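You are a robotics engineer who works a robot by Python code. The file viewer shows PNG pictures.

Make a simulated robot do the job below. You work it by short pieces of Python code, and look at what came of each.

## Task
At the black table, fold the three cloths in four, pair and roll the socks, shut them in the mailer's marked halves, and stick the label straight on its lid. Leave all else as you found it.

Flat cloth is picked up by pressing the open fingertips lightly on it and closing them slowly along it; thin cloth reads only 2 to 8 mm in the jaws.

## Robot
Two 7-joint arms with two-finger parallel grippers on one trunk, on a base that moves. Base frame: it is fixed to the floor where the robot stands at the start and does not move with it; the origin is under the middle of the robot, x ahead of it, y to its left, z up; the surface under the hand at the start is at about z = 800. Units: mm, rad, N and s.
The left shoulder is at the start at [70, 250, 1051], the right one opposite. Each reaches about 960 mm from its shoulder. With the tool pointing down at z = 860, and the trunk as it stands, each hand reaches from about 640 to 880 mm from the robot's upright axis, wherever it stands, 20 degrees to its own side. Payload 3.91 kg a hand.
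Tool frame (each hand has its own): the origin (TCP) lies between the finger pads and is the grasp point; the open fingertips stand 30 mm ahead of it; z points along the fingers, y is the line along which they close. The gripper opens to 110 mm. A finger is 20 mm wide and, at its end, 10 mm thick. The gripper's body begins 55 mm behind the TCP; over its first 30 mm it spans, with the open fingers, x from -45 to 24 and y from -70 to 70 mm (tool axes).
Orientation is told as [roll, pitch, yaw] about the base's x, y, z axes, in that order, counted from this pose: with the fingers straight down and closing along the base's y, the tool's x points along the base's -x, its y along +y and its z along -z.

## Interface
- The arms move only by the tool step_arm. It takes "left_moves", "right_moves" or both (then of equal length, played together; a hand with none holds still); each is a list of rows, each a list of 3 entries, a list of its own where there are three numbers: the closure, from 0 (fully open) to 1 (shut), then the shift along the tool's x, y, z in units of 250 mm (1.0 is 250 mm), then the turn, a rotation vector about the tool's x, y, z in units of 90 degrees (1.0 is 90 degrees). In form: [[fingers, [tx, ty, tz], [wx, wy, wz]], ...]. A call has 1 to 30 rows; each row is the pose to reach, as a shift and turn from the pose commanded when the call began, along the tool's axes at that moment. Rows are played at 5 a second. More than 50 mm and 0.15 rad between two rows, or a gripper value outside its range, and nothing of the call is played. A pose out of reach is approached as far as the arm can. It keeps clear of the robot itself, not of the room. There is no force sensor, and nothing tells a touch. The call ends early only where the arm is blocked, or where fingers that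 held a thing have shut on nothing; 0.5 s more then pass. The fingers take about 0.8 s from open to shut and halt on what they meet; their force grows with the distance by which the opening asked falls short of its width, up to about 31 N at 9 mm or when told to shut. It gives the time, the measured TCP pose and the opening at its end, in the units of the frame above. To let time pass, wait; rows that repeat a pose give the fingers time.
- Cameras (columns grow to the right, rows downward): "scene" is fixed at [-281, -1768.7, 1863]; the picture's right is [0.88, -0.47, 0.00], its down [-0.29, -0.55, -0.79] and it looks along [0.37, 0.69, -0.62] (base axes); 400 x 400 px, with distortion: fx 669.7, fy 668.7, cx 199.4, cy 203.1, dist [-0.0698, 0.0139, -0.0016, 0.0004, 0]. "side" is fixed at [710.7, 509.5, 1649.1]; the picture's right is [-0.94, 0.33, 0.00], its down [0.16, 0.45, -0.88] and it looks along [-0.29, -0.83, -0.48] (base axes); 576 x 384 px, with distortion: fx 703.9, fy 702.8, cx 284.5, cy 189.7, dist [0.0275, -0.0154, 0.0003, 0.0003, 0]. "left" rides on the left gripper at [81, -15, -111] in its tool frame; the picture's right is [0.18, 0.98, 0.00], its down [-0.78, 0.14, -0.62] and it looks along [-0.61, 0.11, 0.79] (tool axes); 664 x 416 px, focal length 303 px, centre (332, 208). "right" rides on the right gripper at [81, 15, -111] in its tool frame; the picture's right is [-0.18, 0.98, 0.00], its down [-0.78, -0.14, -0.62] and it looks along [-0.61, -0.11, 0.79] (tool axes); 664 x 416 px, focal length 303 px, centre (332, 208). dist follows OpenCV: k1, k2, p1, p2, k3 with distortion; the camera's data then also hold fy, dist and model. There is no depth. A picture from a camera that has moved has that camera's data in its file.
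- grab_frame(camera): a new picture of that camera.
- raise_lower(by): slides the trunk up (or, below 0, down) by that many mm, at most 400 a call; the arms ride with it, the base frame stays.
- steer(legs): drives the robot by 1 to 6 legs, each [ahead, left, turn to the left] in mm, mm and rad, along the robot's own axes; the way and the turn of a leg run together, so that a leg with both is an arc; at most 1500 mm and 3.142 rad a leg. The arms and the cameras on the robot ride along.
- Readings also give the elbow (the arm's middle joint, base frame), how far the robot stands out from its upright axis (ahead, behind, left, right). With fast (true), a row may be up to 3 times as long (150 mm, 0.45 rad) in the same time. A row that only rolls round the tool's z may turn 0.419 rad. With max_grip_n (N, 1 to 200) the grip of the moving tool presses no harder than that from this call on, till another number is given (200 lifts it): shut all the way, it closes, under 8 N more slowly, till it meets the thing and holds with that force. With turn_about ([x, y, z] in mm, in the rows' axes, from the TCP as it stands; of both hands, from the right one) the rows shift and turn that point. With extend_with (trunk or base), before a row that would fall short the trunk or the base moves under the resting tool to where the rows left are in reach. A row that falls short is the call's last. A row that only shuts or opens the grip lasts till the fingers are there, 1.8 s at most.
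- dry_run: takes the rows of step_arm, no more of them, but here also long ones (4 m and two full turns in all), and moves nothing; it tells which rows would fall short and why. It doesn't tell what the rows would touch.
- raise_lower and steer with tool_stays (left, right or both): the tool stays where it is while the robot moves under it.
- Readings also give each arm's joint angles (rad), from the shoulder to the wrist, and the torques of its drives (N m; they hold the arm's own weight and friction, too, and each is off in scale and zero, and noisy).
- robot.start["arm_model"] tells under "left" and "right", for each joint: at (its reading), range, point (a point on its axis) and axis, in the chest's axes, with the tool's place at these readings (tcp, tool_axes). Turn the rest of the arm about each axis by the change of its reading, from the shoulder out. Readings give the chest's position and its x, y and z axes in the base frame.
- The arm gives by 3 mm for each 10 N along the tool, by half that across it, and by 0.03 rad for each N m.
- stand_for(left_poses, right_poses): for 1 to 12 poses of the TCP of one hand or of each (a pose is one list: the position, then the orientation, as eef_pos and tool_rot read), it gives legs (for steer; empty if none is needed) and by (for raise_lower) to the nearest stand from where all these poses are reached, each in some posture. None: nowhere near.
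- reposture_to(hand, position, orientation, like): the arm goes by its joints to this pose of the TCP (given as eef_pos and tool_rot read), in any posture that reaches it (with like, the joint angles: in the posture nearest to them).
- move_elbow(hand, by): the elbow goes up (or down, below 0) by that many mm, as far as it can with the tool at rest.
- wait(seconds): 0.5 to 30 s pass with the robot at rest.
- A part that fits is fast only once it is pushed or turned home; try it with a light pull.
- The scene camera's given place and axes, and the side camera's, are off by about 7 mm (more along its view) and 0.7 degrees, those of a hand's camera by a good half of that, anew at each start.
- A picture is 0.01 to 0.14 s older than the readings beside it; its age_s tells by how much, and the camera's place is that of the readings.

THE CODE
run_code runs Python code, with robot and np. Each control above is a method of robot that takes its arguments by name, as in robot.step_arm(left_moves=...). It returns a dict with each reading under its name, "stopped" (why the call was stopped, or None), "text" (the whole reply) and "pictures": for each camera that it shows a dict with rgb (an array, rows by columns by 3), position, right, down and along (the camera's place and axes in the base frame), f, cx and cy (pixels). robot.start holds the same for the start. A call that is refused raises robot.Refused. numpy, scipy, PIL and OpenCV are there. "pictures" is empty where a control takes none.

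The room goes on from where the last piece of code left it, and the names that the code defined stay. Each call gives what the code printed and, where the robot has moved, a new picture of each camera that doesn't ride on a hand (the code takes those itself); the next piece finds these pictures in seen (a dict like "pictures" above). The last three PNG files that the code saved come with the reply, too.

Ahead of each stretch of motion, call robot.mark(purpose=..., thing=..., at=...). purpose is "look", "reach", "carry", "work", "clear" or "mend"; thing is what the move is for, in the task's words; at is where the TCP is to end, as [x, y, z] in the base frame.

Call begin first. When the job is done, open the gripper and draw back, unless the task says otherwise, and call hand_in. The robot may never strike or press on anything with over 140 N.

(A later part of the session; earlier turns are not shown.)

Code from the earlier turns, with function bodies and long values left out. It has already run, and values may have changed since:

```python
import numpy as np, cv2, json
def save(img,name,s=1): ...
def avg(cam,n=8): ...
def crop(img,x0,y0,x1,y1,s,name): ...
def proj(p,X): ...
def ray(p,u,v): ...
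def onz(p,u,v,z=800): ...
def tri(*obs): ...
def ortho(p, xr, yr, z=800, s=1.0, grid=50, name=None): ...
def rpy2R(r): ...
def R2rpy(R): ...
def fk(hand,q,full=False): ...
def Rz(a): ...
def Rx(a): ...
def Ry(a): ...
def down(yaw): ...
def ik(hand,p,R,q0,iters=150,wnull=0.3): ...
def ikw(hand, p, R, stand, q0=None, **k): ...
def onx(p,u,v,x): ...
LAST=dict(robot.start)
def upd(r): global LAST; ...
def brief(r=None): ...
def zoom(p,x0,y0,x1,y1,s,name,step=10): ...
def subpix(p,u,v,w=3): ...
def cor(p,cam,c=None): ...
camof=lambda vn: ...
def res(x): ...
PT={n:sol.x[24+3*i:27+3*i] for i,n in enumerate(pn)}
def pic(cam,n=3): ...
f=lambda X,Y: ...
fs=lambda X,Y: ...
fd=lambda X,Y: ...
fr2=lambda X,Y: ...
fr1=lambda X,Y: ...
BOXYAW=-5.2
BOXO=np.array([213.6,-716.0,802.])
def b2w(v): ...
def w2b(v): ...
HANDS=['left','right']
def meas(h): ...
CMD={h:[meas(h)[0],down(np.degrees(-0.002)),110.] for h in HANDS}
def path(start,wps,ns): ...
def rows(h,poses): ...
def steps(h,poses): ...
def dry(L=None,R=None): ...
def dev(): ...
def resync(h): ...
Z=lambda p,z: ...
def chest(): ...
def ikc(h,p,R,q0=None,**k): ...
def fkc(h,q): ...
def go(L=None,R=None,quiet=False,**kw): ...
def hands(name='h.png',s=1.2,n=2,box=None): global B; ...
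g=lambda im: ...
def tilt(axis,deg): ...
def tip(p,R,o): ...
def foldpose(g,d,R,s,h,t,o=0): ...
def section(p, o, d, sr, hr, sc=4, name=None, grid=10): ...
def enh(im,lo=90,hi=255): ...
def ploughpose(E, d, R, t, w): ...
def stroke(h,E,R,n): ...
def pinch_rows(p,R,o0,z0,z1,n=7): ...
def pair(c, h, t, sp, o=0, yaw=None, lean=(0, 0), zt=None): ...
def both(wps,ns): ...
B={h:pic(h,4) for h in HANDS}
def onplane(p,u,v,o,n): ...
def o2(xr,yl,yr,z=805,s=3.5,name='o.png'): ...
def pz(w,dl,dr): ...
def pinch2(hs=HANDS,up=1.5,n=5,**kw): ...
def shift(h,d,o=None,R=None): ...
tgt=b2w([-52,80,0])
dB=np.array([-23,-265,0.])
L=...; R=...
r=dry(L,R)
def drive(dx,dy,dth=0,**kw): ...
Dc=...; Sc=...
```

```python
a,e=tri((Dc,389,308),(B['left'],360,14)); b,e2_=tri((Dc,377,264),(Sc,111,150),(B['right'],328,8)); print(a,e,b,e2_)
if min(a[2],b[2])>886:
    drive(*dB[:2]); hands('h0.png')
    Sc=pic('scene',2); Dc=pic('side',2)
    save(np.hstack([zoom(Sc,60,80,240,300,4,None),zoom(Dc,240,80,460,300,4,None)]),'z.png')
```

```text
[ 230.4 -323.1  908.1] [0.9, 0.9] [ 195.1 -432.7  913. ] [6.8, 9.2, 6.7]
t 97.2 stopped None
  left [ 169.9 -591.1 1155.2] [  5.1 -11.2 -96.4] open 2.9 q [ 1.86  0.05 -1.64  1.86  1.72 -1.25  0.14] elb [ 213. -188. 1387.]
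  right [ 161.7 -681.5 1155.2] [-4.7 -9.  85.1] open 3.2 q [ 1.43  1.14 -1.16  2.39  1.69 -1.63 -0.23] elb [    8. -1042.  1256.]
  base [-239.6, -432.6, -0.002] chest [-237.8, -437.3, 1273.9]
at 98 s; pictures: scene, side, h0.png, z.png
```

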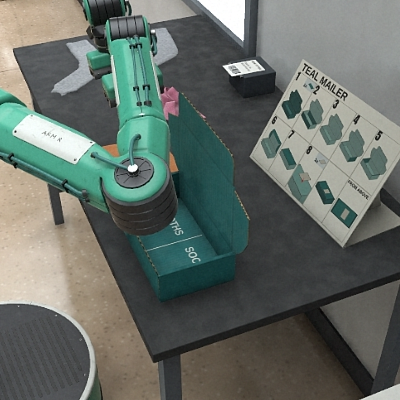

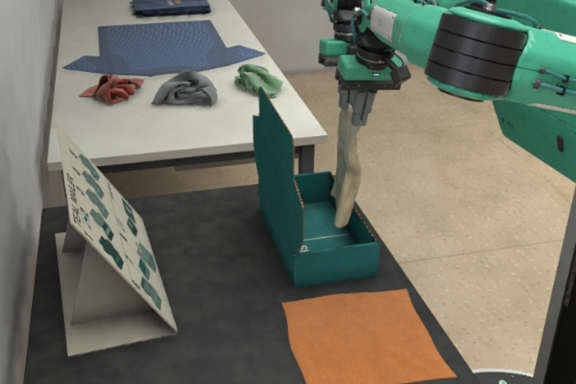

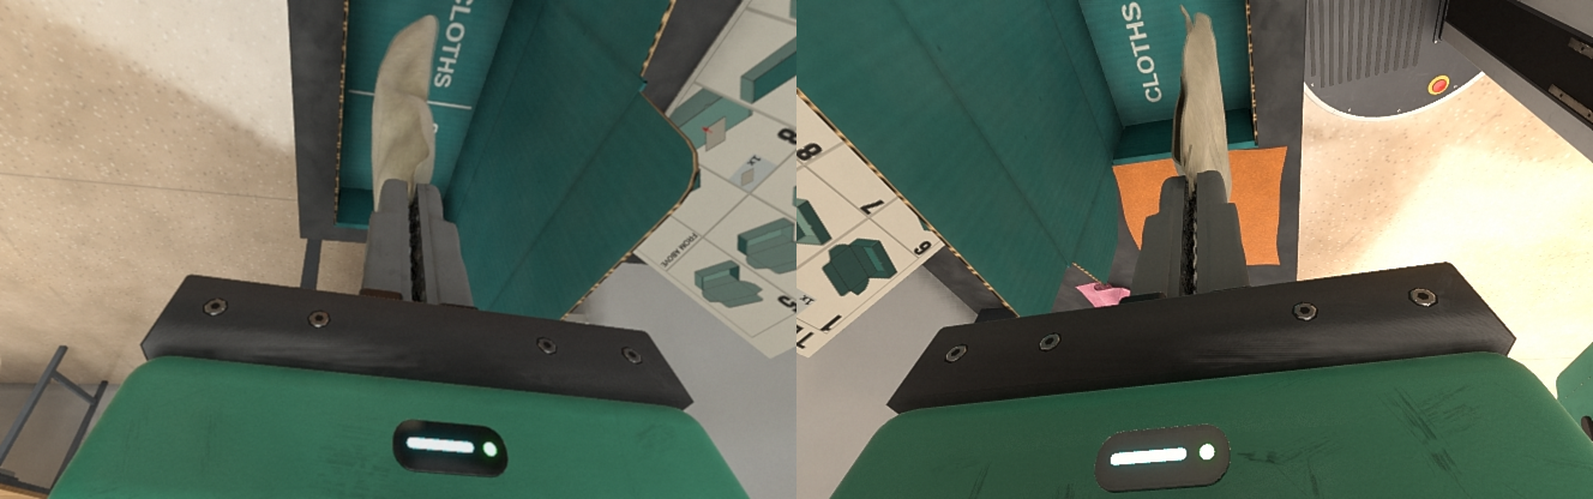

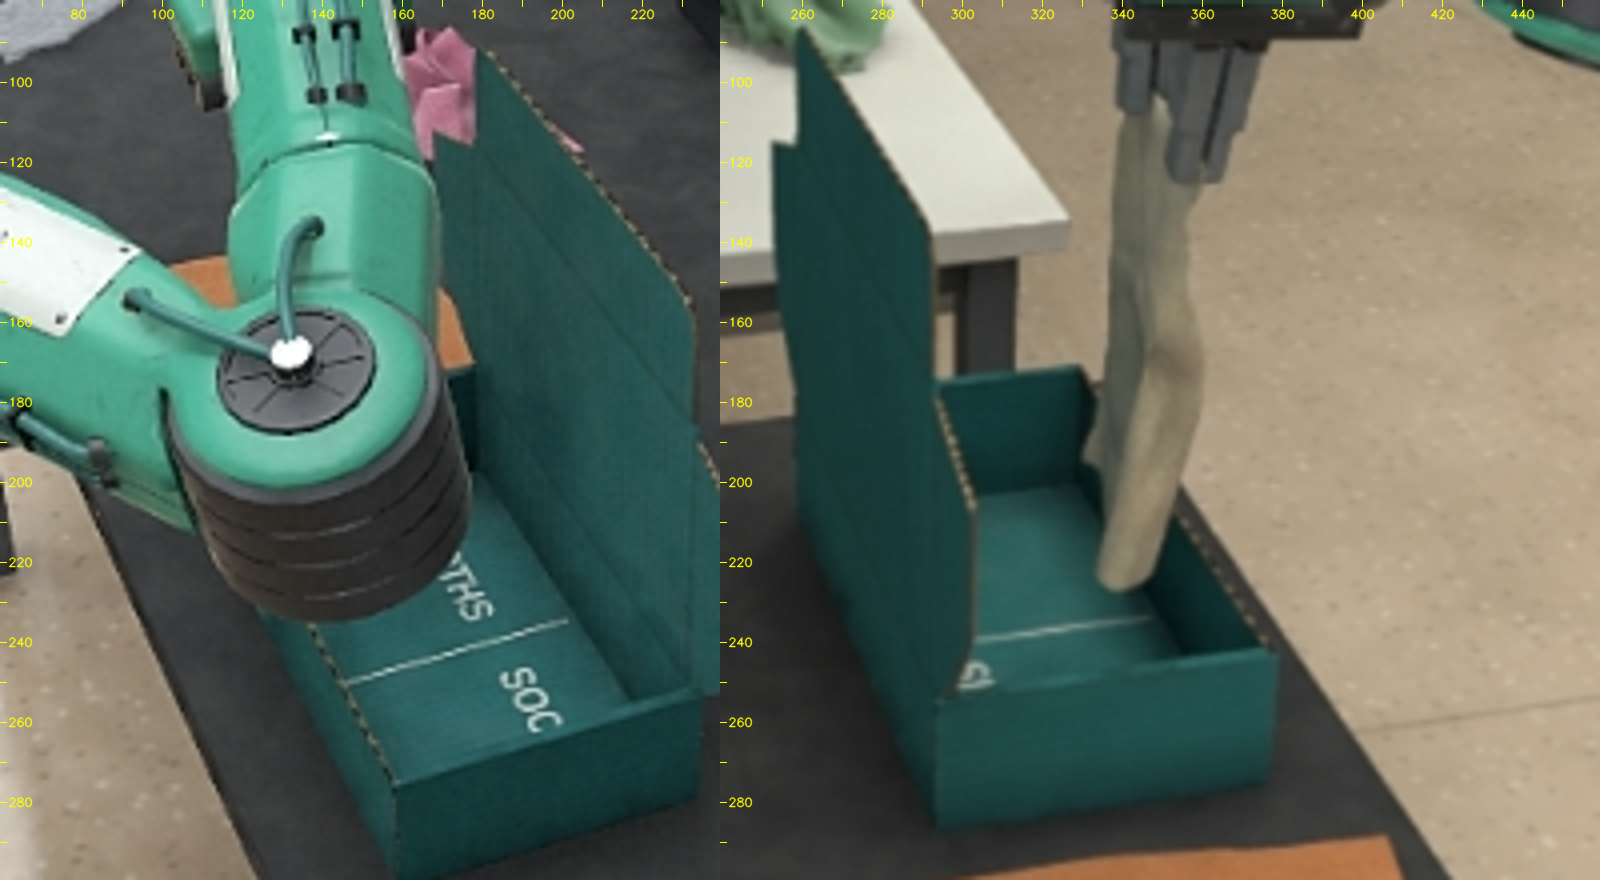

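```python
robot.mark(purpose='work',thing='cream cloth',at=b2w([50,40,135]).round().tolist())
def bp(xb,h,t,yb=80,sp=80,o=0,lean=(11,9),dyaw=0): return pair(b2w([xb,yb,0]),h,t,sp,o=o,yaw=BOXYAW+dyaw,lean=lean)
L,R=both([bp(-76,272,3),bp(-92,222,0),bp(-68,210,2),bp(-20,190,10)],[3,4,3,4])
r=dry(L,R)
def boxview(name='z.png',n=2):
    global Sc,Dc
    Sc=pic('scene',n); Dc=pic('side',n)
    save(np.hstack([zoom(Sc,90,140,250,310,4.7,None)[:798],zoom(Dc,250,130,410,300,4.7,None)[:798]]),name)
if 'every row' in r['text']:
    go(L,R); hands('h0.png'); boxview()
```

```text
L 14 (np.float64(19.7), np.float64(0.035))
R 14 (np.float64(19.7), np.float64(0.035))
every row is in reach
t 101.0 stopped None
  left [ 200.3 -588.8 1024. ] [ 10.2 -10.7 -97.3] open 2.9 q [ 1.71  0.01 -1.87  1.84  1.41 -1.09  0.21] elb [ 226. -201. 1326.]
  right [ 192.2 -678.6 1024.3] [-9.9 -9.1 86.6] open 3.2 q [ 1.17  1.14 -1.34  2.35  1.24 -1.39 -0.3 ] elb [   -2. -1041.  1207.]
  base [-239.6, -432.5, -0.002] chest [-237.2, -437.2, 1274.8]
  dev left [ 0.3 -0.3 -0. ] [ 0.002 -0.001 -0.003] tq [31.19, 4.5, 12.24, -2.72, -0.1, -0.3, 0.09]
  dev right [ 0.4 -0.   0.1] [0.005 0.003 0.004] tq [13.55, 5.0, 7.46, 1.04, -0.36, -0.35, 0.07]
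at 101 s; pictures: scene, side, h0.png, z.png
```

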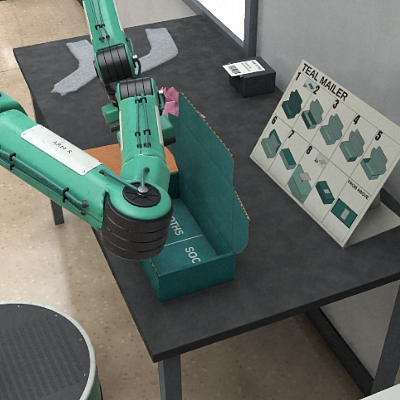

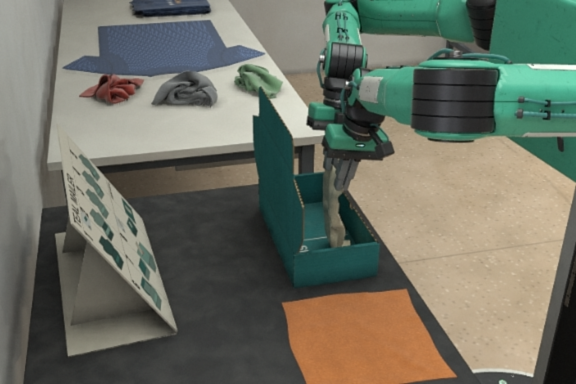

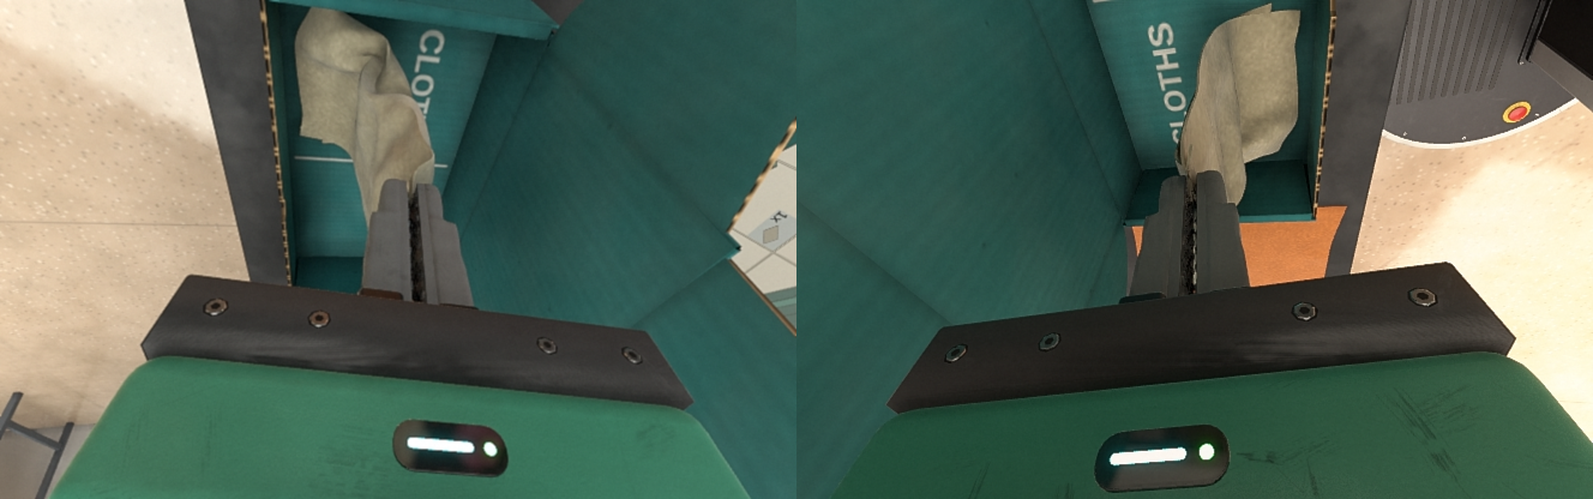

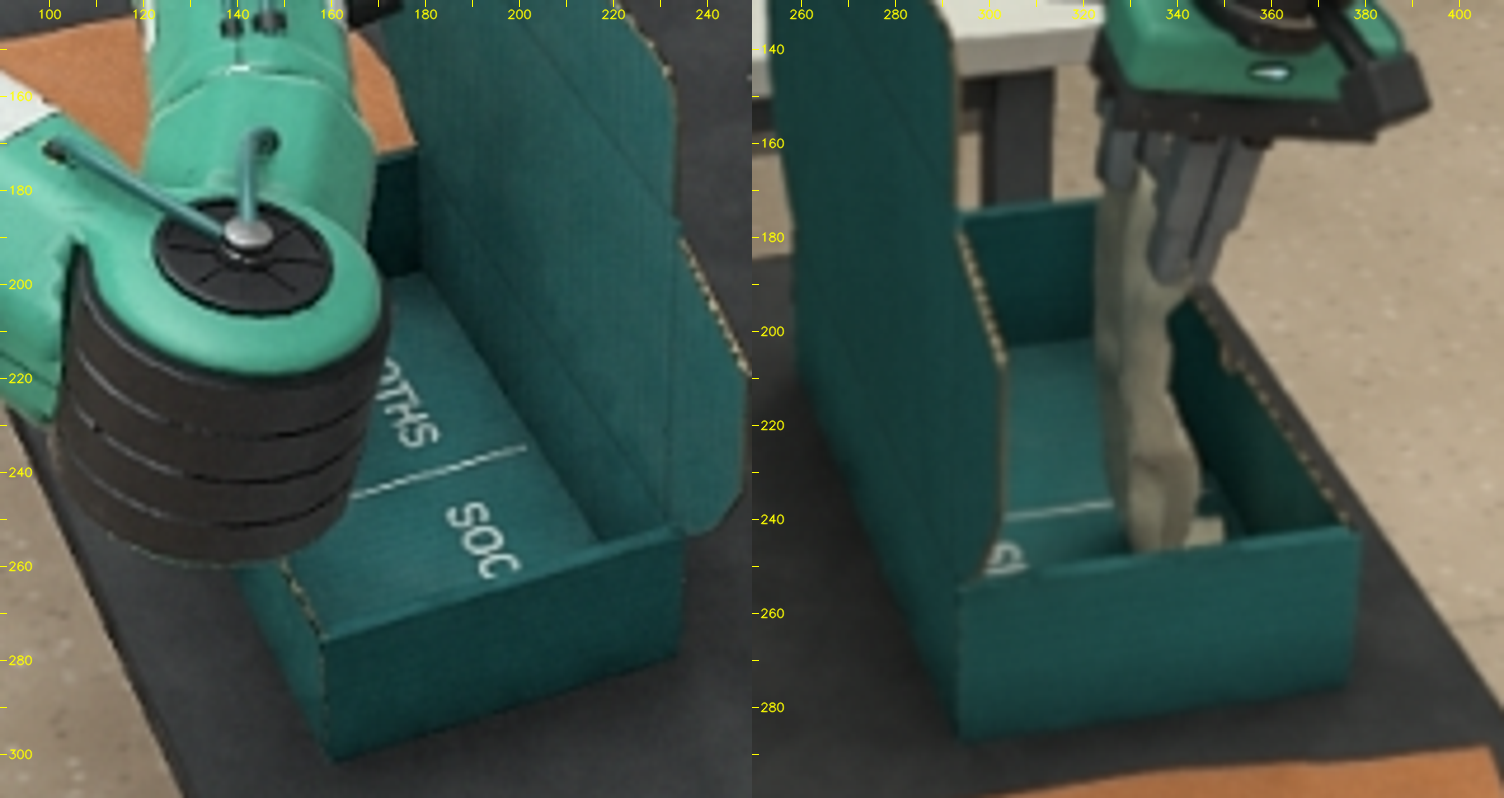

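```python
def orthob(p,xr=(-100,100),yr=(-40,175),z=4,s=3.5,grid=10):
    xs=np.arange(xr[1],xr[0],-1/s); ys=np.arange(yr[1],yr[0],-1/s)
    X,Y=np.meshgrid(xs,ys,indexing='ij'); W=np.stack([X,Y,np.full_like(X,z)],-1)@Rz(BOXYAW).T+BOXO
    uv=proj(p,W).astype(np.float32); im=cv2.remap(p['rgb'],uv[...,0],uv[...,1],cv2.INTER_CUBIC); ov=im.copy()
    for x in range(int(np.ceil(xr[0]/grid))*grid,int(xr[1])+1,grid):
        r=int(round((xr[1]-x)*s)); cv2.line(ov,(0,r),(im.shape[1],r),(255,255,0),1)
    for y in range(int(np.ceil(yr[0]/grid))*grid,int(yr[1])+1,grid):
        c=int(round((yr[1]-y)*s)); cv2.line(ov,(c,0),(c,im.shape[0]),(255,255,0),1)
    im=cv2.addWeighted(ov,0.2,im,0.8,0)
    for x in range(int(np.ceil(xr[0]/grid))*grid,int(xr[1])+1,grid):
        if x%(2*grid)==0: cv2.putText(im,str(x),(2,int(round((xr[1]-x)*s))-2),0,0.45,(255,255,0),1,cv2.LINE_AA)
    for y in range(int(np.ceil(yr[0]/grid))*grid,int(yr[1])+1,grid):
        if y%(2*grid)==0: cv2.putText(im,str(y),(int(round((yr[1]-y)*s))+2,12),0,0.4,(0,255,255),1,cv2.LINE_AA)
    return im
def ob2(name='o.png',**k): save(np.hstack([orthob(B[h],**k) for h in HANDS]),name)
ob2('o0.png')
L,R=both([bp(20,150,22),bp(52,110,32)],[4,4])
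r=dry(L,R)
if 'every row' in r['text']:
    go(L,R); hands('h0.png'); ob2()
```

```text
L 8 (np.float64(13.8), np.float64(0.052))
R 8 (np.float64(13.8), np.float64(0.052))
every row is in reach
t 103.8 stopped None
  left [ 261.1 -592.4  940.2] [  32.3   -9.3 -101.2] open 2.9 q [ 1.62 -0.06 -2.08  1.77  0.84 -1.05  0.46] elb [ 227. -229. 1282.]
  right [ 253.  -682.1  940.5] [-32.3  -7.6  89.7] open 3.2 q [ 0.96  1.09 -1.43  2.26  0.57 -1.15 -0.2 ] elb [   -8. -1032.  1160.]
  base [-239.6, -432.5, -0.002] chest [-237.8, -437.1, 1272.8]
  dev left [-0.1  1.7  0.2] [ 0.001  0.003 -0.002] tq [31.55, 4.19, 11.51, -1.81, -0.4, -0.09, 0.1]
  dev right [0.1 2.  0.4] [-0.     0.001  0.002] tq [13.82, 6.53, 7.38, 3.61, -0.56, -0.09, 0.17]
at 104 s; pictures: scene, side, o0.png, h0.png, o.png
```

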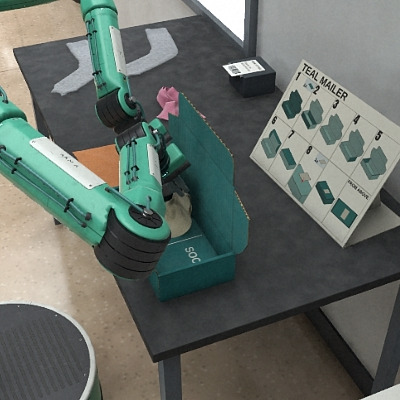

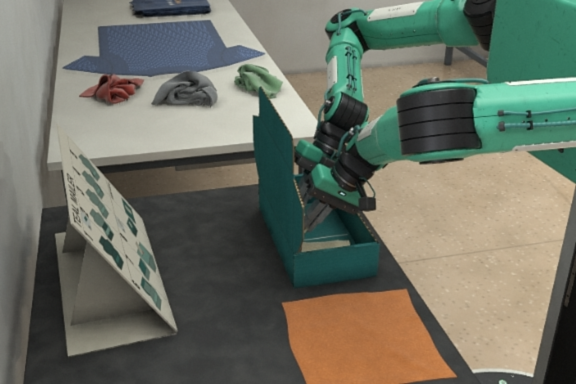

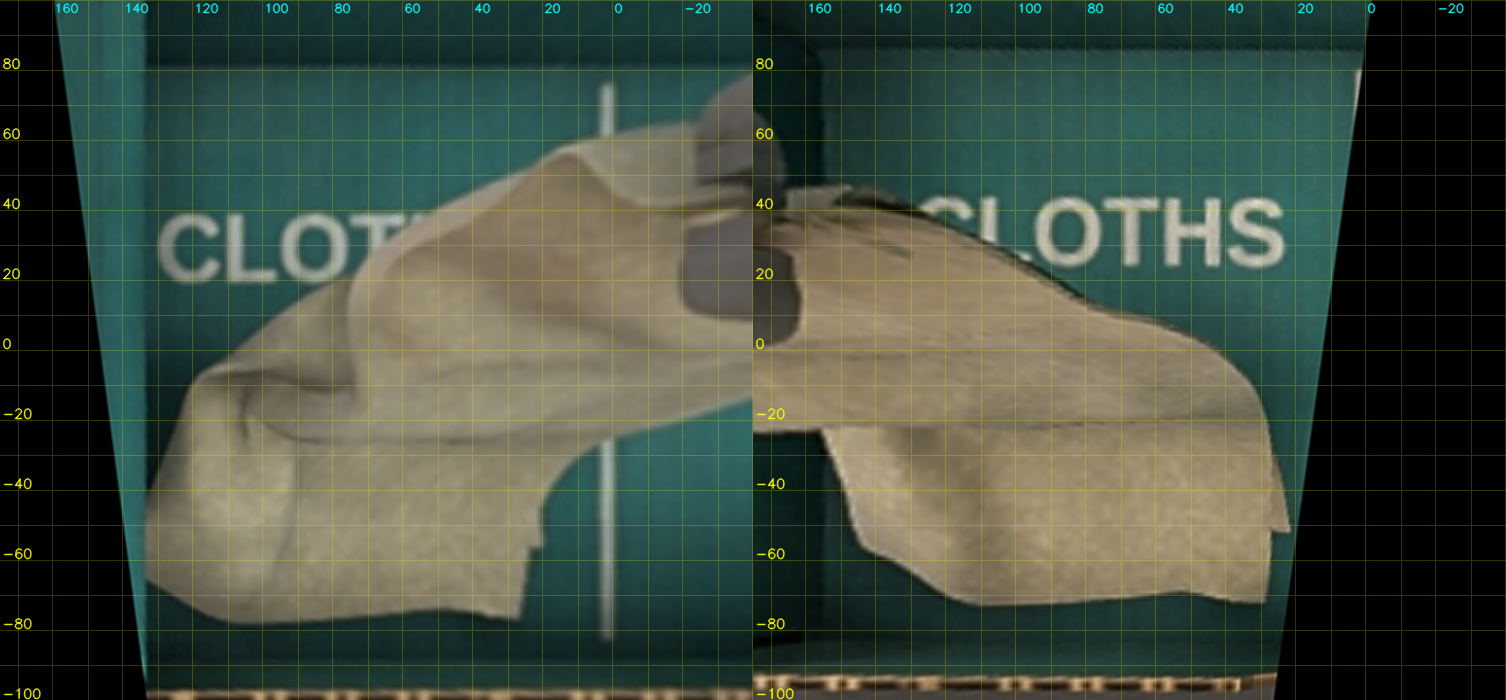

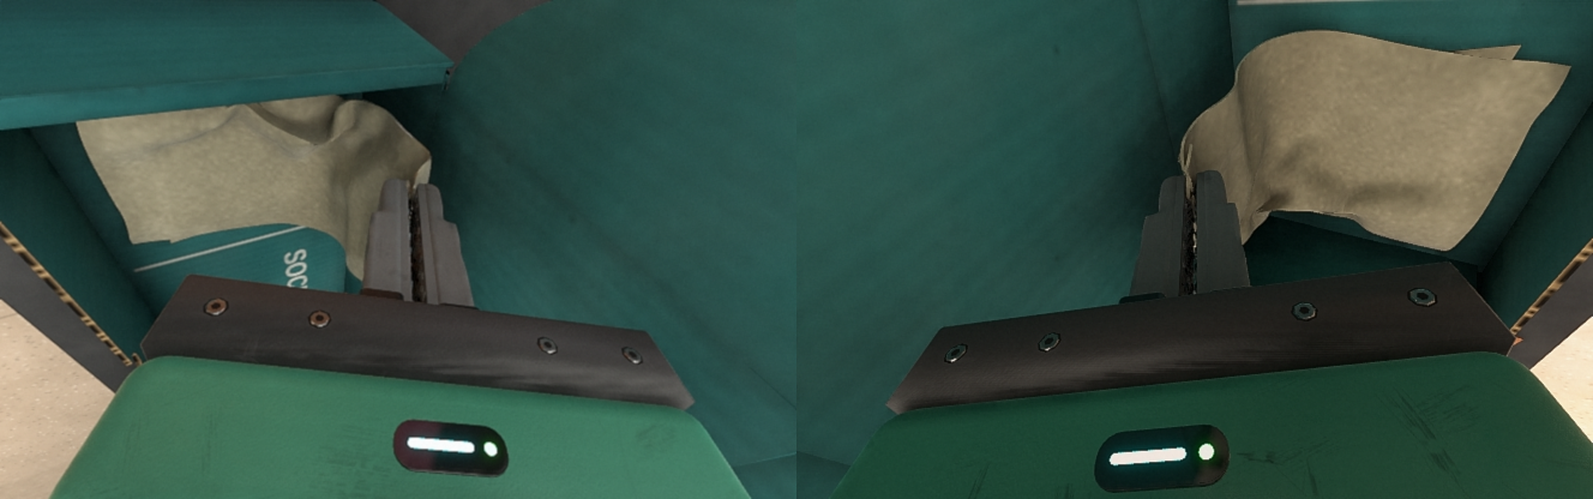

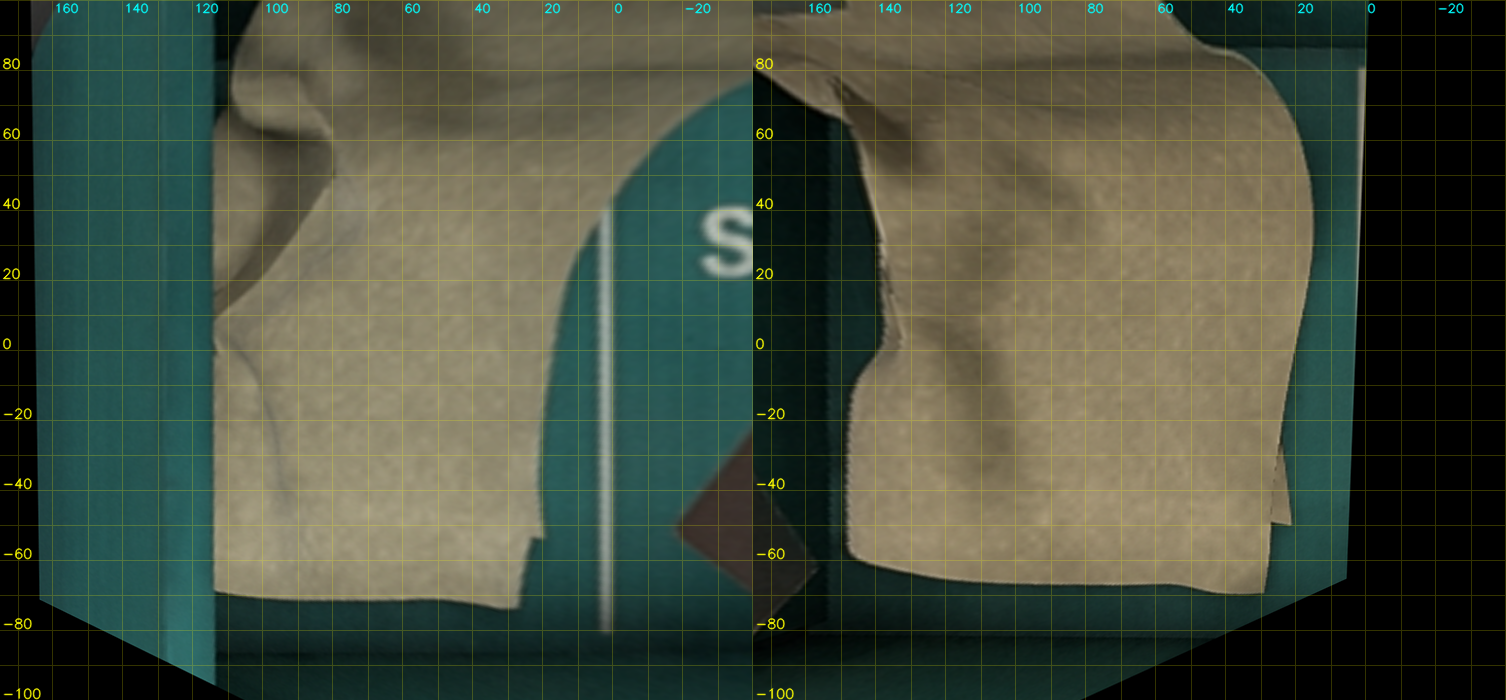

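```python
robot.mark(purpose='work',thing='cream cloth',at=b2w([-42,37,48]).round().tolist())
L,R=both([bp(25,88,22,yb=81),bp(-10,54,10,yb=82),bp(-43,17,0,yb=82)],[3,3,4])
r=dry(L,R)
if 'every row' in r['text']:
    go(L,R); hands('h0.png'); ob2(z=10)
```

```text
L 10 (np.float64(15.5), np.float64(0.07))
R 10 (np.float64(15.5), np.float64(0.07))
every row is in reach
t 106.3 stopped None
  left [ 182.4 -582.8  850.8] [  0. -11. -95.] open 2.9 q [ 1.43 -0.03 -2.05  1.64  1.35 -0.92  0.11] elb [ 223. -217. 1207.]
  right [ 173.6 -672.3  851.5] [-0.1 -9.  84.9] open 3.2 q [ 0.93  1.03 -1.52  2.12  1.07 -1.18 -0.35] elb [    5. -1018.  1140.]
  base [-239.6, -432.5, -0.002] chest [-237.7, -437.0, 1273.6]
  dev left [ 0.   2.1 -0.6] [-0.     0.     0.004] tq [30.64, 1.46, 12.25, -1.26, 0.08, 0.2, 0.2]
  dev right [-0.6  2.6 -0.1] [-0.    -0.002  0.002] tq [14.37, 7.08, 6.73, 3.41, 0.02, -0.31, 0.11]
at 106 s; pictures: scene, side, h0.png, o.png
```

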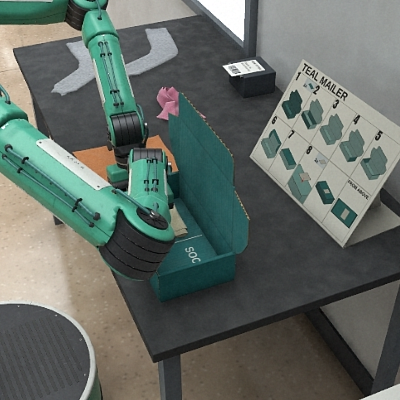

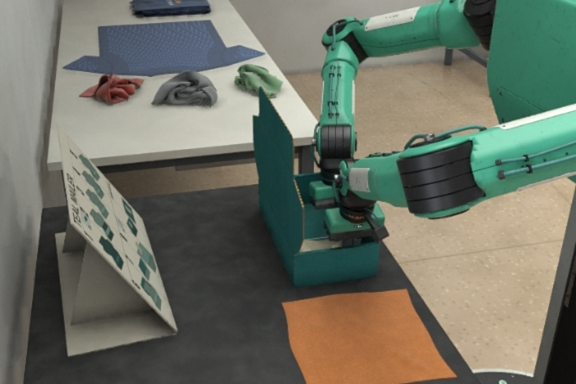

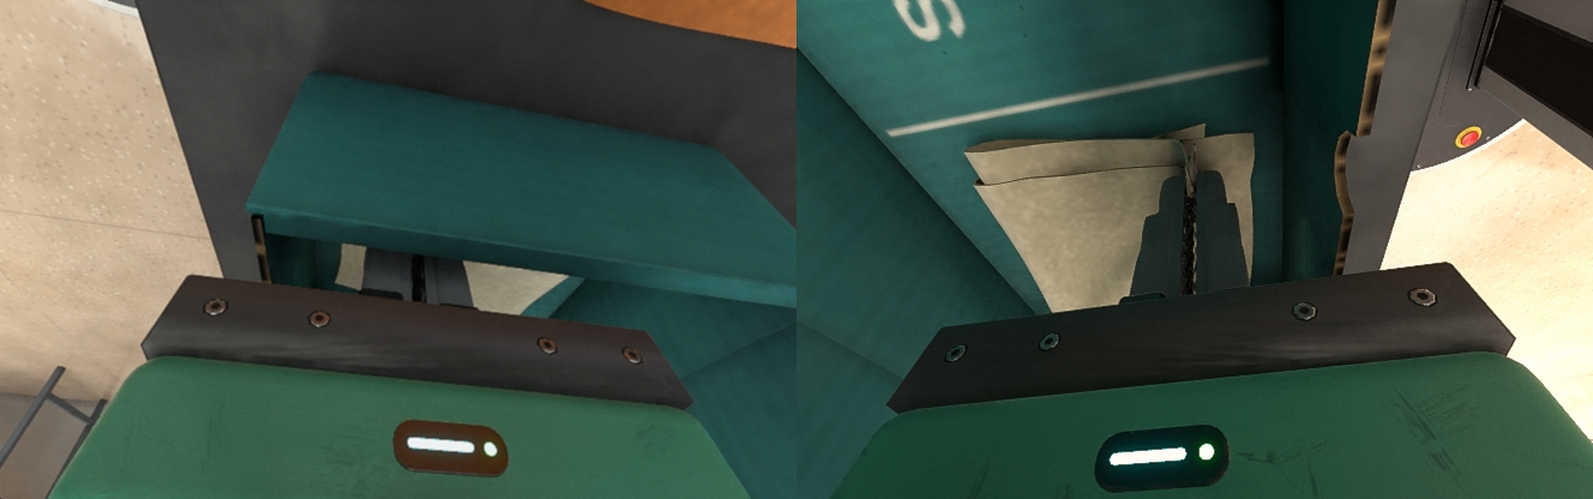

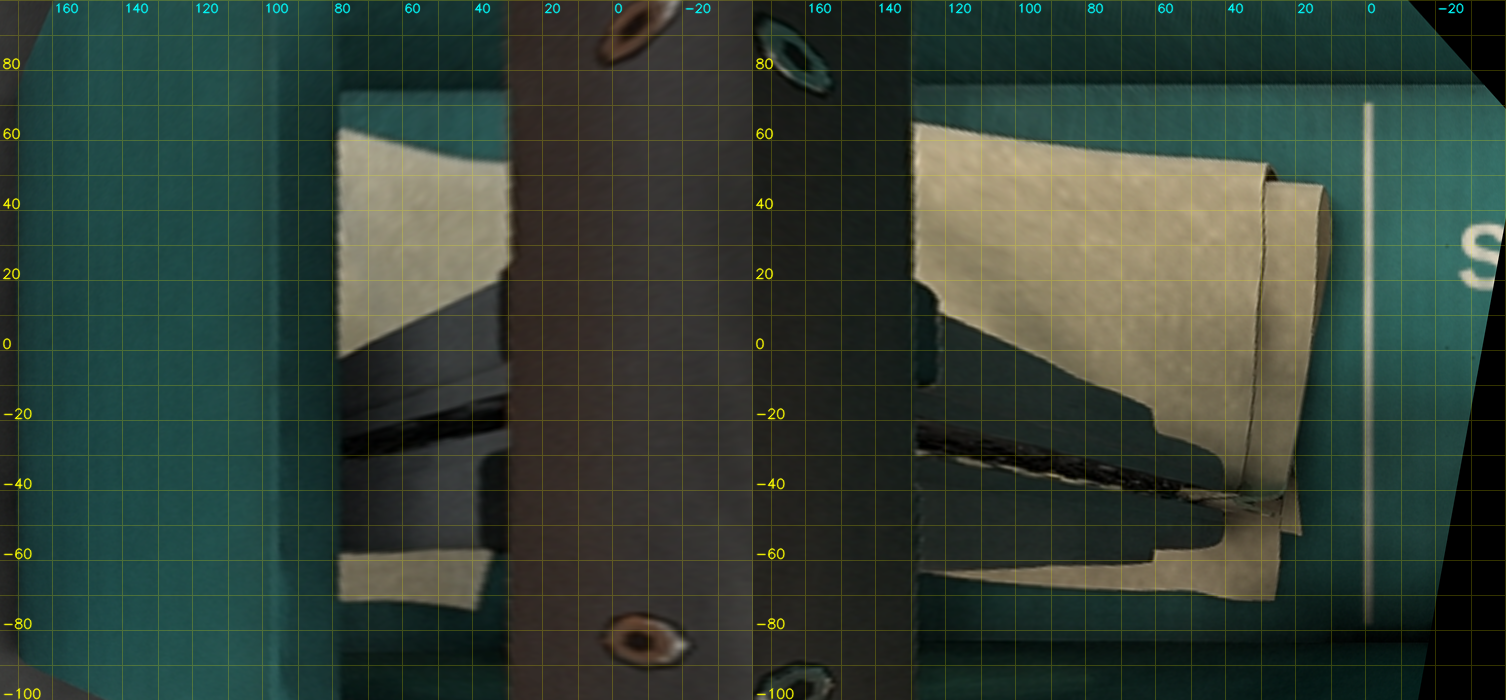

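```python
robot.mark(purpose='clear',thing='cream cloth',at=b2w([-20,20,190]).round().tolist())
L,R=both([bp(-44,15,0,yb=81,o=26),bp(-44,50,0,yb=78,o=30),bp(-25,155,0,yb=70,sp=110,o=30,lean=(6,6))],[2,2,4])
go(L,R); hands('h0.png'); ob2(z=12); boxview()
```

```text
t 108.6 stopped None
  left [ 200.3 -584.3  989.8] [ -0.2  -6.  -95. ] open 29.9 q [ 1.66 -0.02 -1.9   1.71  1.61 -1.13  0.06] elb [ 228. -213. 1301.]
  right [ 190.3 -700.6  990.6] [ 0.1 -6.2 84.8] open 30.3 q [ 1.16  1.13 -1.39  2.25  1.36 -1.43 -0.38] elb [    0. -1039.  1202.]
  base [-239.6, -432.5, -0.002] chest [-237.2, -437.2, 1272.7]
  dev left [-0.   1.8 -0. ] [0.    0.004 0.003] tq [30.28, 2.97, 12.68, -2.09, 0.01, 0.36, 0.11]
  dev right [0.5 1.3 0.8] [0.003 0.002 0.   ] tq [13.5, 4.2, 7.58, 1.94, -0.12, 0.04, 0.17]
at 109 s; pictures: scene, side, h0.png, o.png, z.png
```

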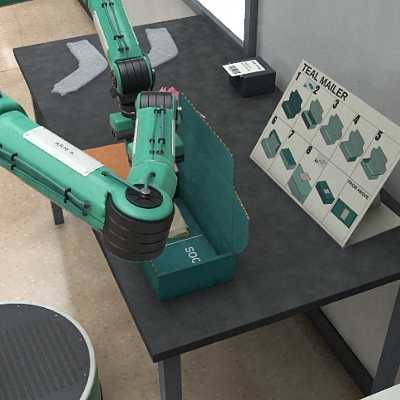

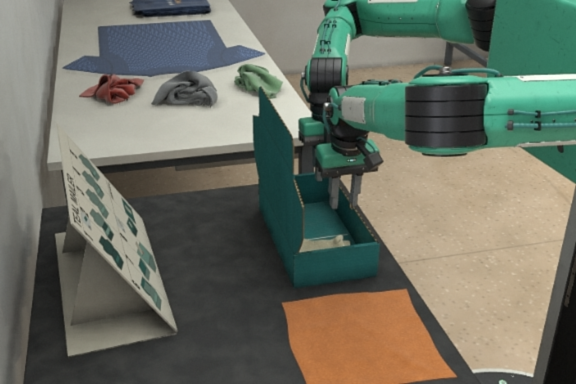

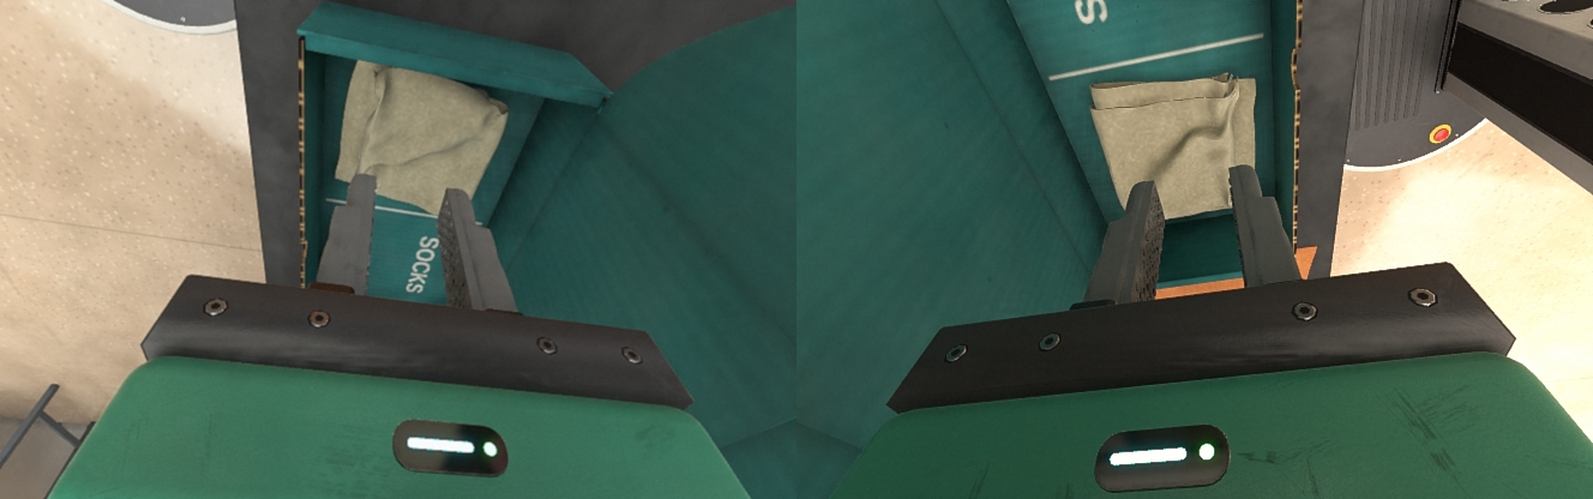

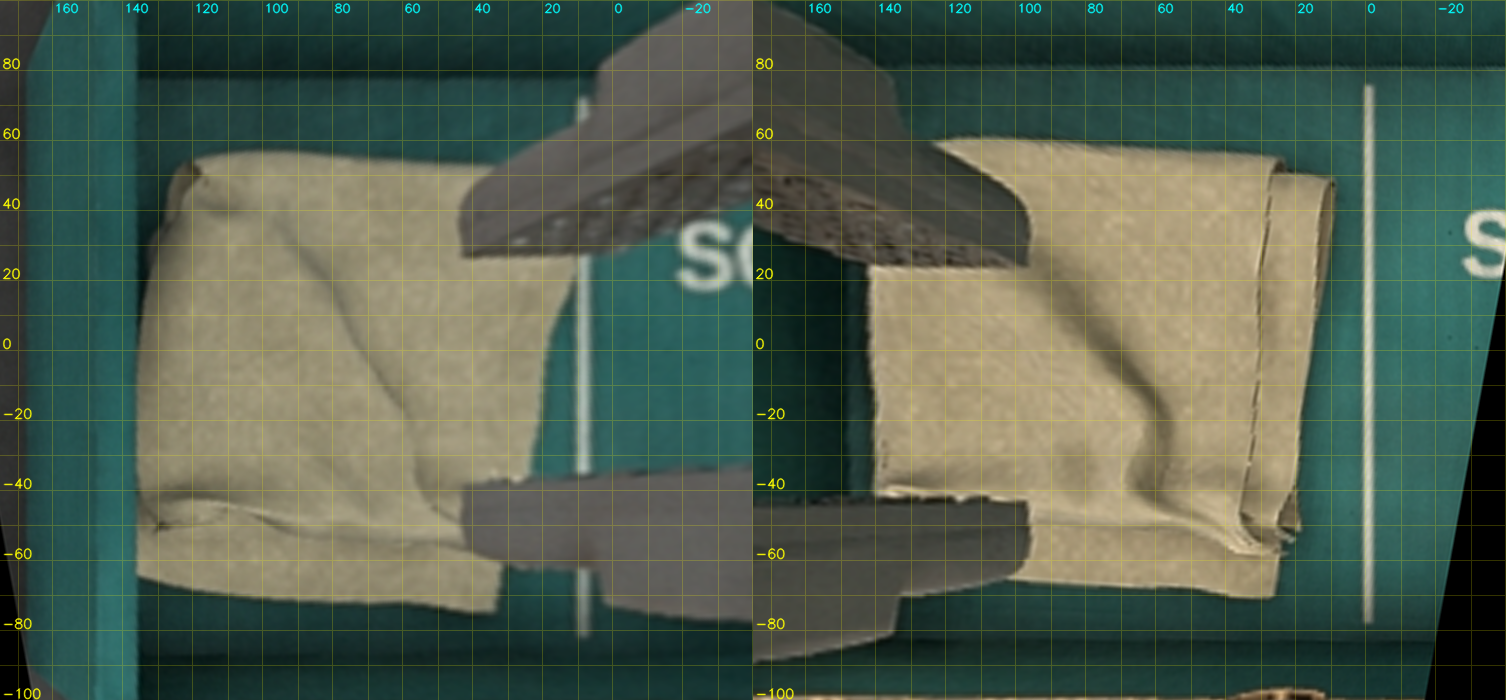

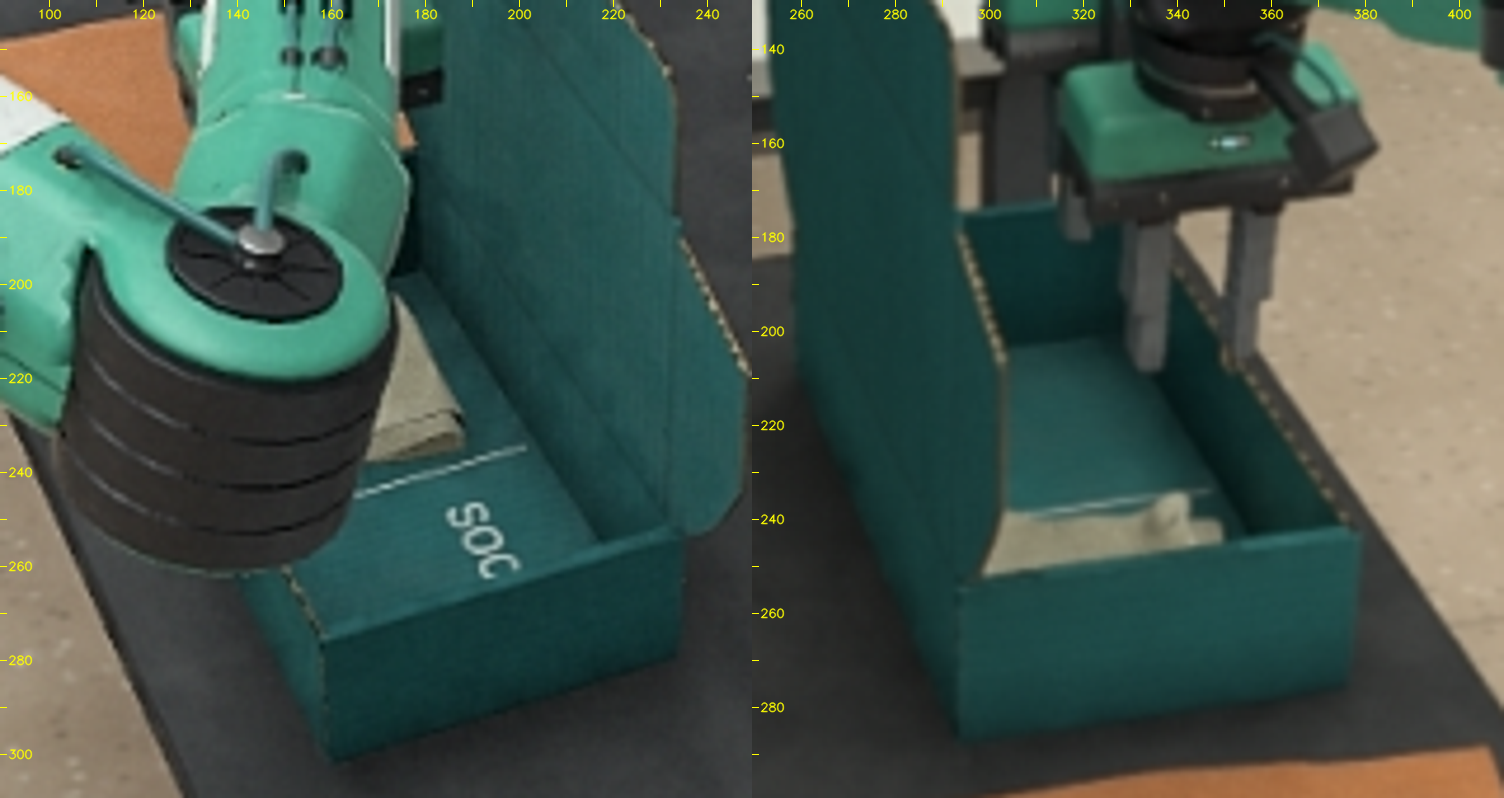

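```python
YO=-8.2; u=Rz(YO)@[1,0,0]; n=Rz(YO)@[0,1,0]
cO=(PT['oFL']+PT['oNL'])/2-12*n; print(cO)
robot.mark(purpose='reach',thing='orange cloth',at=Z(cO+109*u,833).round().tolist())
drive(33,192)
L,R=both([pair([245,-350],130,0,160,o=30,yaw=-48,lean=(3,3)),pair(cO,42,0,218,o=30,yaw=YO-90)],[6,8])
r=dry(L,R)
if 'every row' in r['text']:
    go(L,R); hands('h0.png')
    a=ortho(B['left'],(280,420),(-360,-220),z=804,s=5,grid=10); b=ortho(B['right'],(110,250),(-330,-190),z=804,s=5,grid=10); save(np.hstack([a,b]),'o.png')
```

```text
[ 261.82807419 -269.94735718  803.5996552 ]
t 110.6 stopped None
  left [ 233.4 -399.3  989.5] [ -0.2  -6.1 -95.1] open 29.9 q [ 1.66 -0.02 -1.9   1.71  1.61 -1.13  0.06] elb [ 262.  -29. 1301.]
  right [ 222.9 -515.   990.5] [ 0.1 -6.1 84.7] open 30.3 q [ 1.16  1.13 -1.39  2.25  1.36 -1.43 -0.38] elb [  32. -855. 1201.]
  base [-210.3, -253.3, -0.008] chest [-203.8, -251.4, 1273.0]
L 14 (np.float64(27.8), np.float64(0.125))
R 14 (np.float64(24.0), np.float64(0.124))
every row is in reach
t 113.9 stopped None
  left [ 369.5 -285.8  877.7] [-2.000e-01  1.000e-01  1.716e+02] open 29.9 q [ 1.48  0.13 -2.01  1.41  1.54 -1.12 -1.97] elb [ 260.   30. 1233.]
  right [ 153.8 -254.8  876.8] [-0.2  0.1 -8.3] open 30.3 q [ 0.83  0.35 -1.45  2.05  0.88 -1.74  1.74] elb [ 142. -621. 1020.]
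  base [-210.3, -253.5, -0.008] chest [-203.6, -251.0, 1276.4]
  dev left [-0.2 -0.3  0.7] [ 0.003 -0.002 -0.003] tq [36.16, 2.48, 11.59, -1.88, -0.12, 0.3, 0.14]
  dev right [-0.1 -0.4 -0.2] [-0.004  0.002 -0.002] tq [15.71, -1.26, 6.47, 5.67, -0.13, 0.04, 0.03]
at 114 s; pictures: scene, side, h0.png, o.png
```

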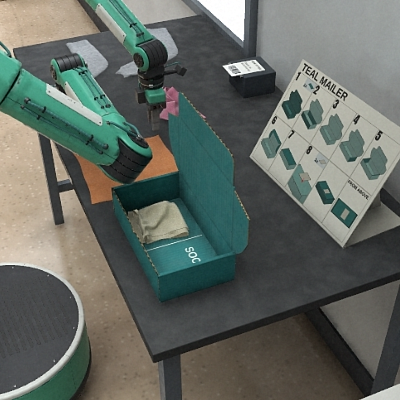

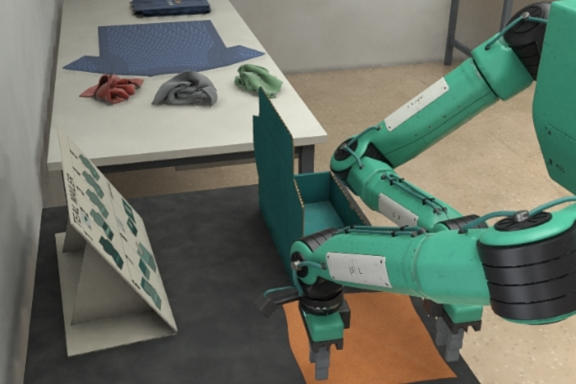

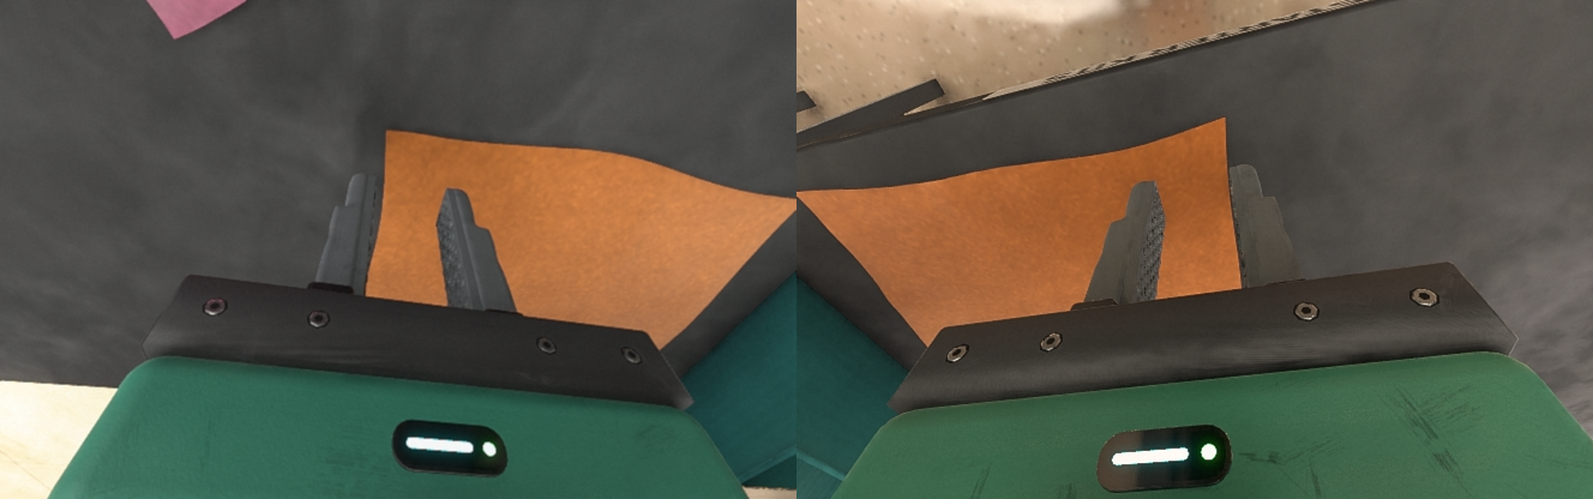

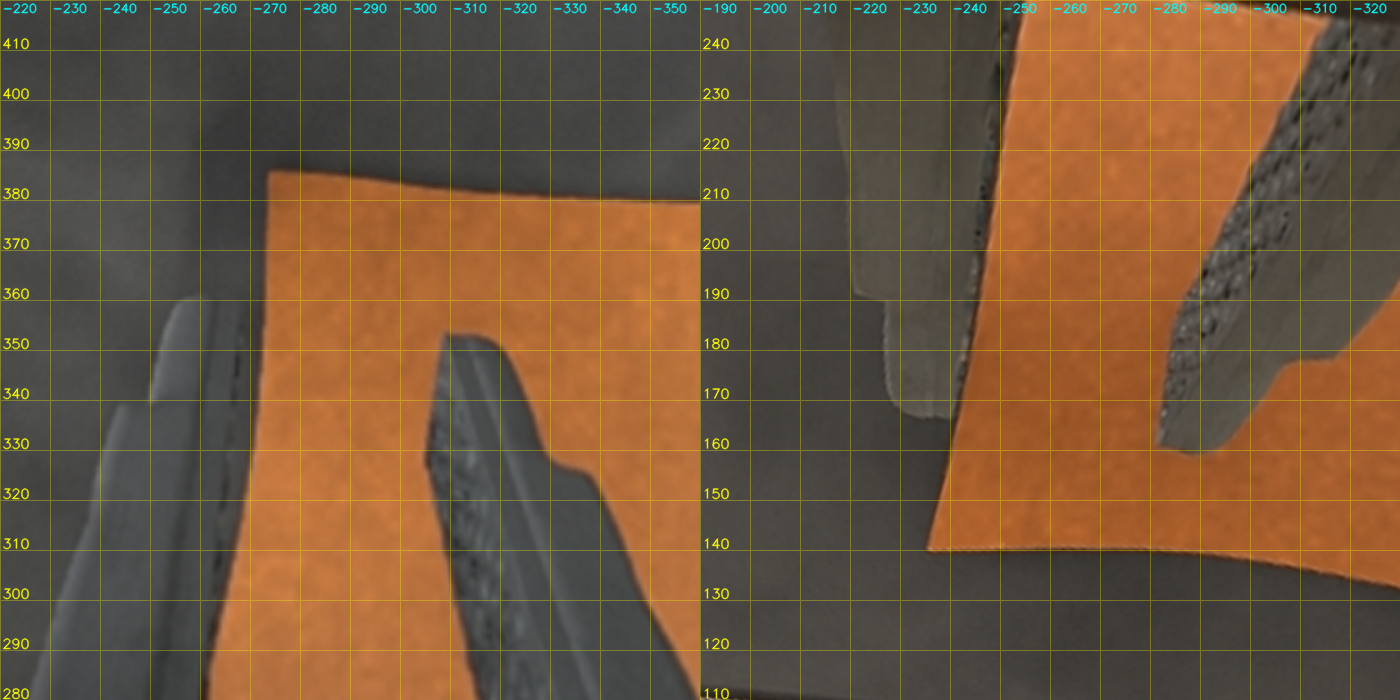

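```python
gL=np.array([368.5,-285,0.]); gR=np.array([156,-251.5,0.]); RL=down(YO-180+3); RR=down(YO-2)
L=path(CMD['left'],[(Z(gL,840),RL,30),(Z(gL,830.5),RL,30)],[2,2]); R=path(CMD['right'],[(Z(gR,840),RR,30),(Z(gR,830),RR,30)],[2,2])
go(L,R); hands('h0.png',s=2.5,box=(180,60,480,260))
def contact(h): return meas(h)[0][2]-CMD[h][0][2]
if all(contact(h)>1.5 for h in HANDS):
    robot.mark(purpose='work',thing='orange cloth',at=Z(gL,832).round().tolist())
    pinch2(up=0.8); hands('h.png',s=2.5,box=(180,60,480,260))
```

```text
t 114.9 stopped None
  left [ 368.4 -285.7  834.9] [1.000e-01 3.000e-01 1.748e+02] open 29.8 q [ 1.42  0.11 -2.04  1.34  1.52 -1.06 -1.94] elb [ 257.   21. 1206.]
  right [ 155.8 -252.3  832.9] [  0.1  -0.1 -10.1] open 30.4 q [ 0.79  0.35 -1.5   1.97  0.81 -1.66  1.73] elb [ 131. -622. 1007.]
  base [-210.3, -253.5, -0.008] chest [-205.4, -250.7, 1274.5]
  dev left [-0.1 -0.7  4.4] [-0.002 -0.005  0.   ] tq [29.28, 1.72, 8.81, -2.08, 0.0, 0.41, 0.08]
  dev right [-0.2 -0.8  2.9] [ 0.002 -0.002  0.002] tq [13.82, -1.4, 4.58, 3.81, 0.04, 0.38, 0.03]
t 117.7 stopped None
  left [ 367.9 -286.   834.9] [  0.    0.4 174.8] open 2.4 q [ 1.42  0.11 -2.04  1.35  1.51 -1.07 -1.93] elb [ 257.   21. 1206.]
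  right [ 156.6 -251.7  833.1] [  0.    0.1 -10.1] open 2.4 q [ 0.79  0.35 -1.5   1.97  0.82 -1.66  1.73] elb [ 132. -621. 1006.]
  base [-210.3, -253.5, -0.008] chest [-204.9, -251.3, 1274.1]
  dev left [-0.6 -1.   3. ] [-0.001 -0.007  0.   ] tq [31.39, 2.65, 8.7, -2.11, -0.11, 0.02, 0.08]
  dev right [ 0.6 -0.2  1.7] [0.    0.002 0.002] tq [14.72, -0.94, 6.14, 4.54, -0.2, 0.21, 0.12]
at 118 s; pictures: scene, side, h0.png, h.png
```

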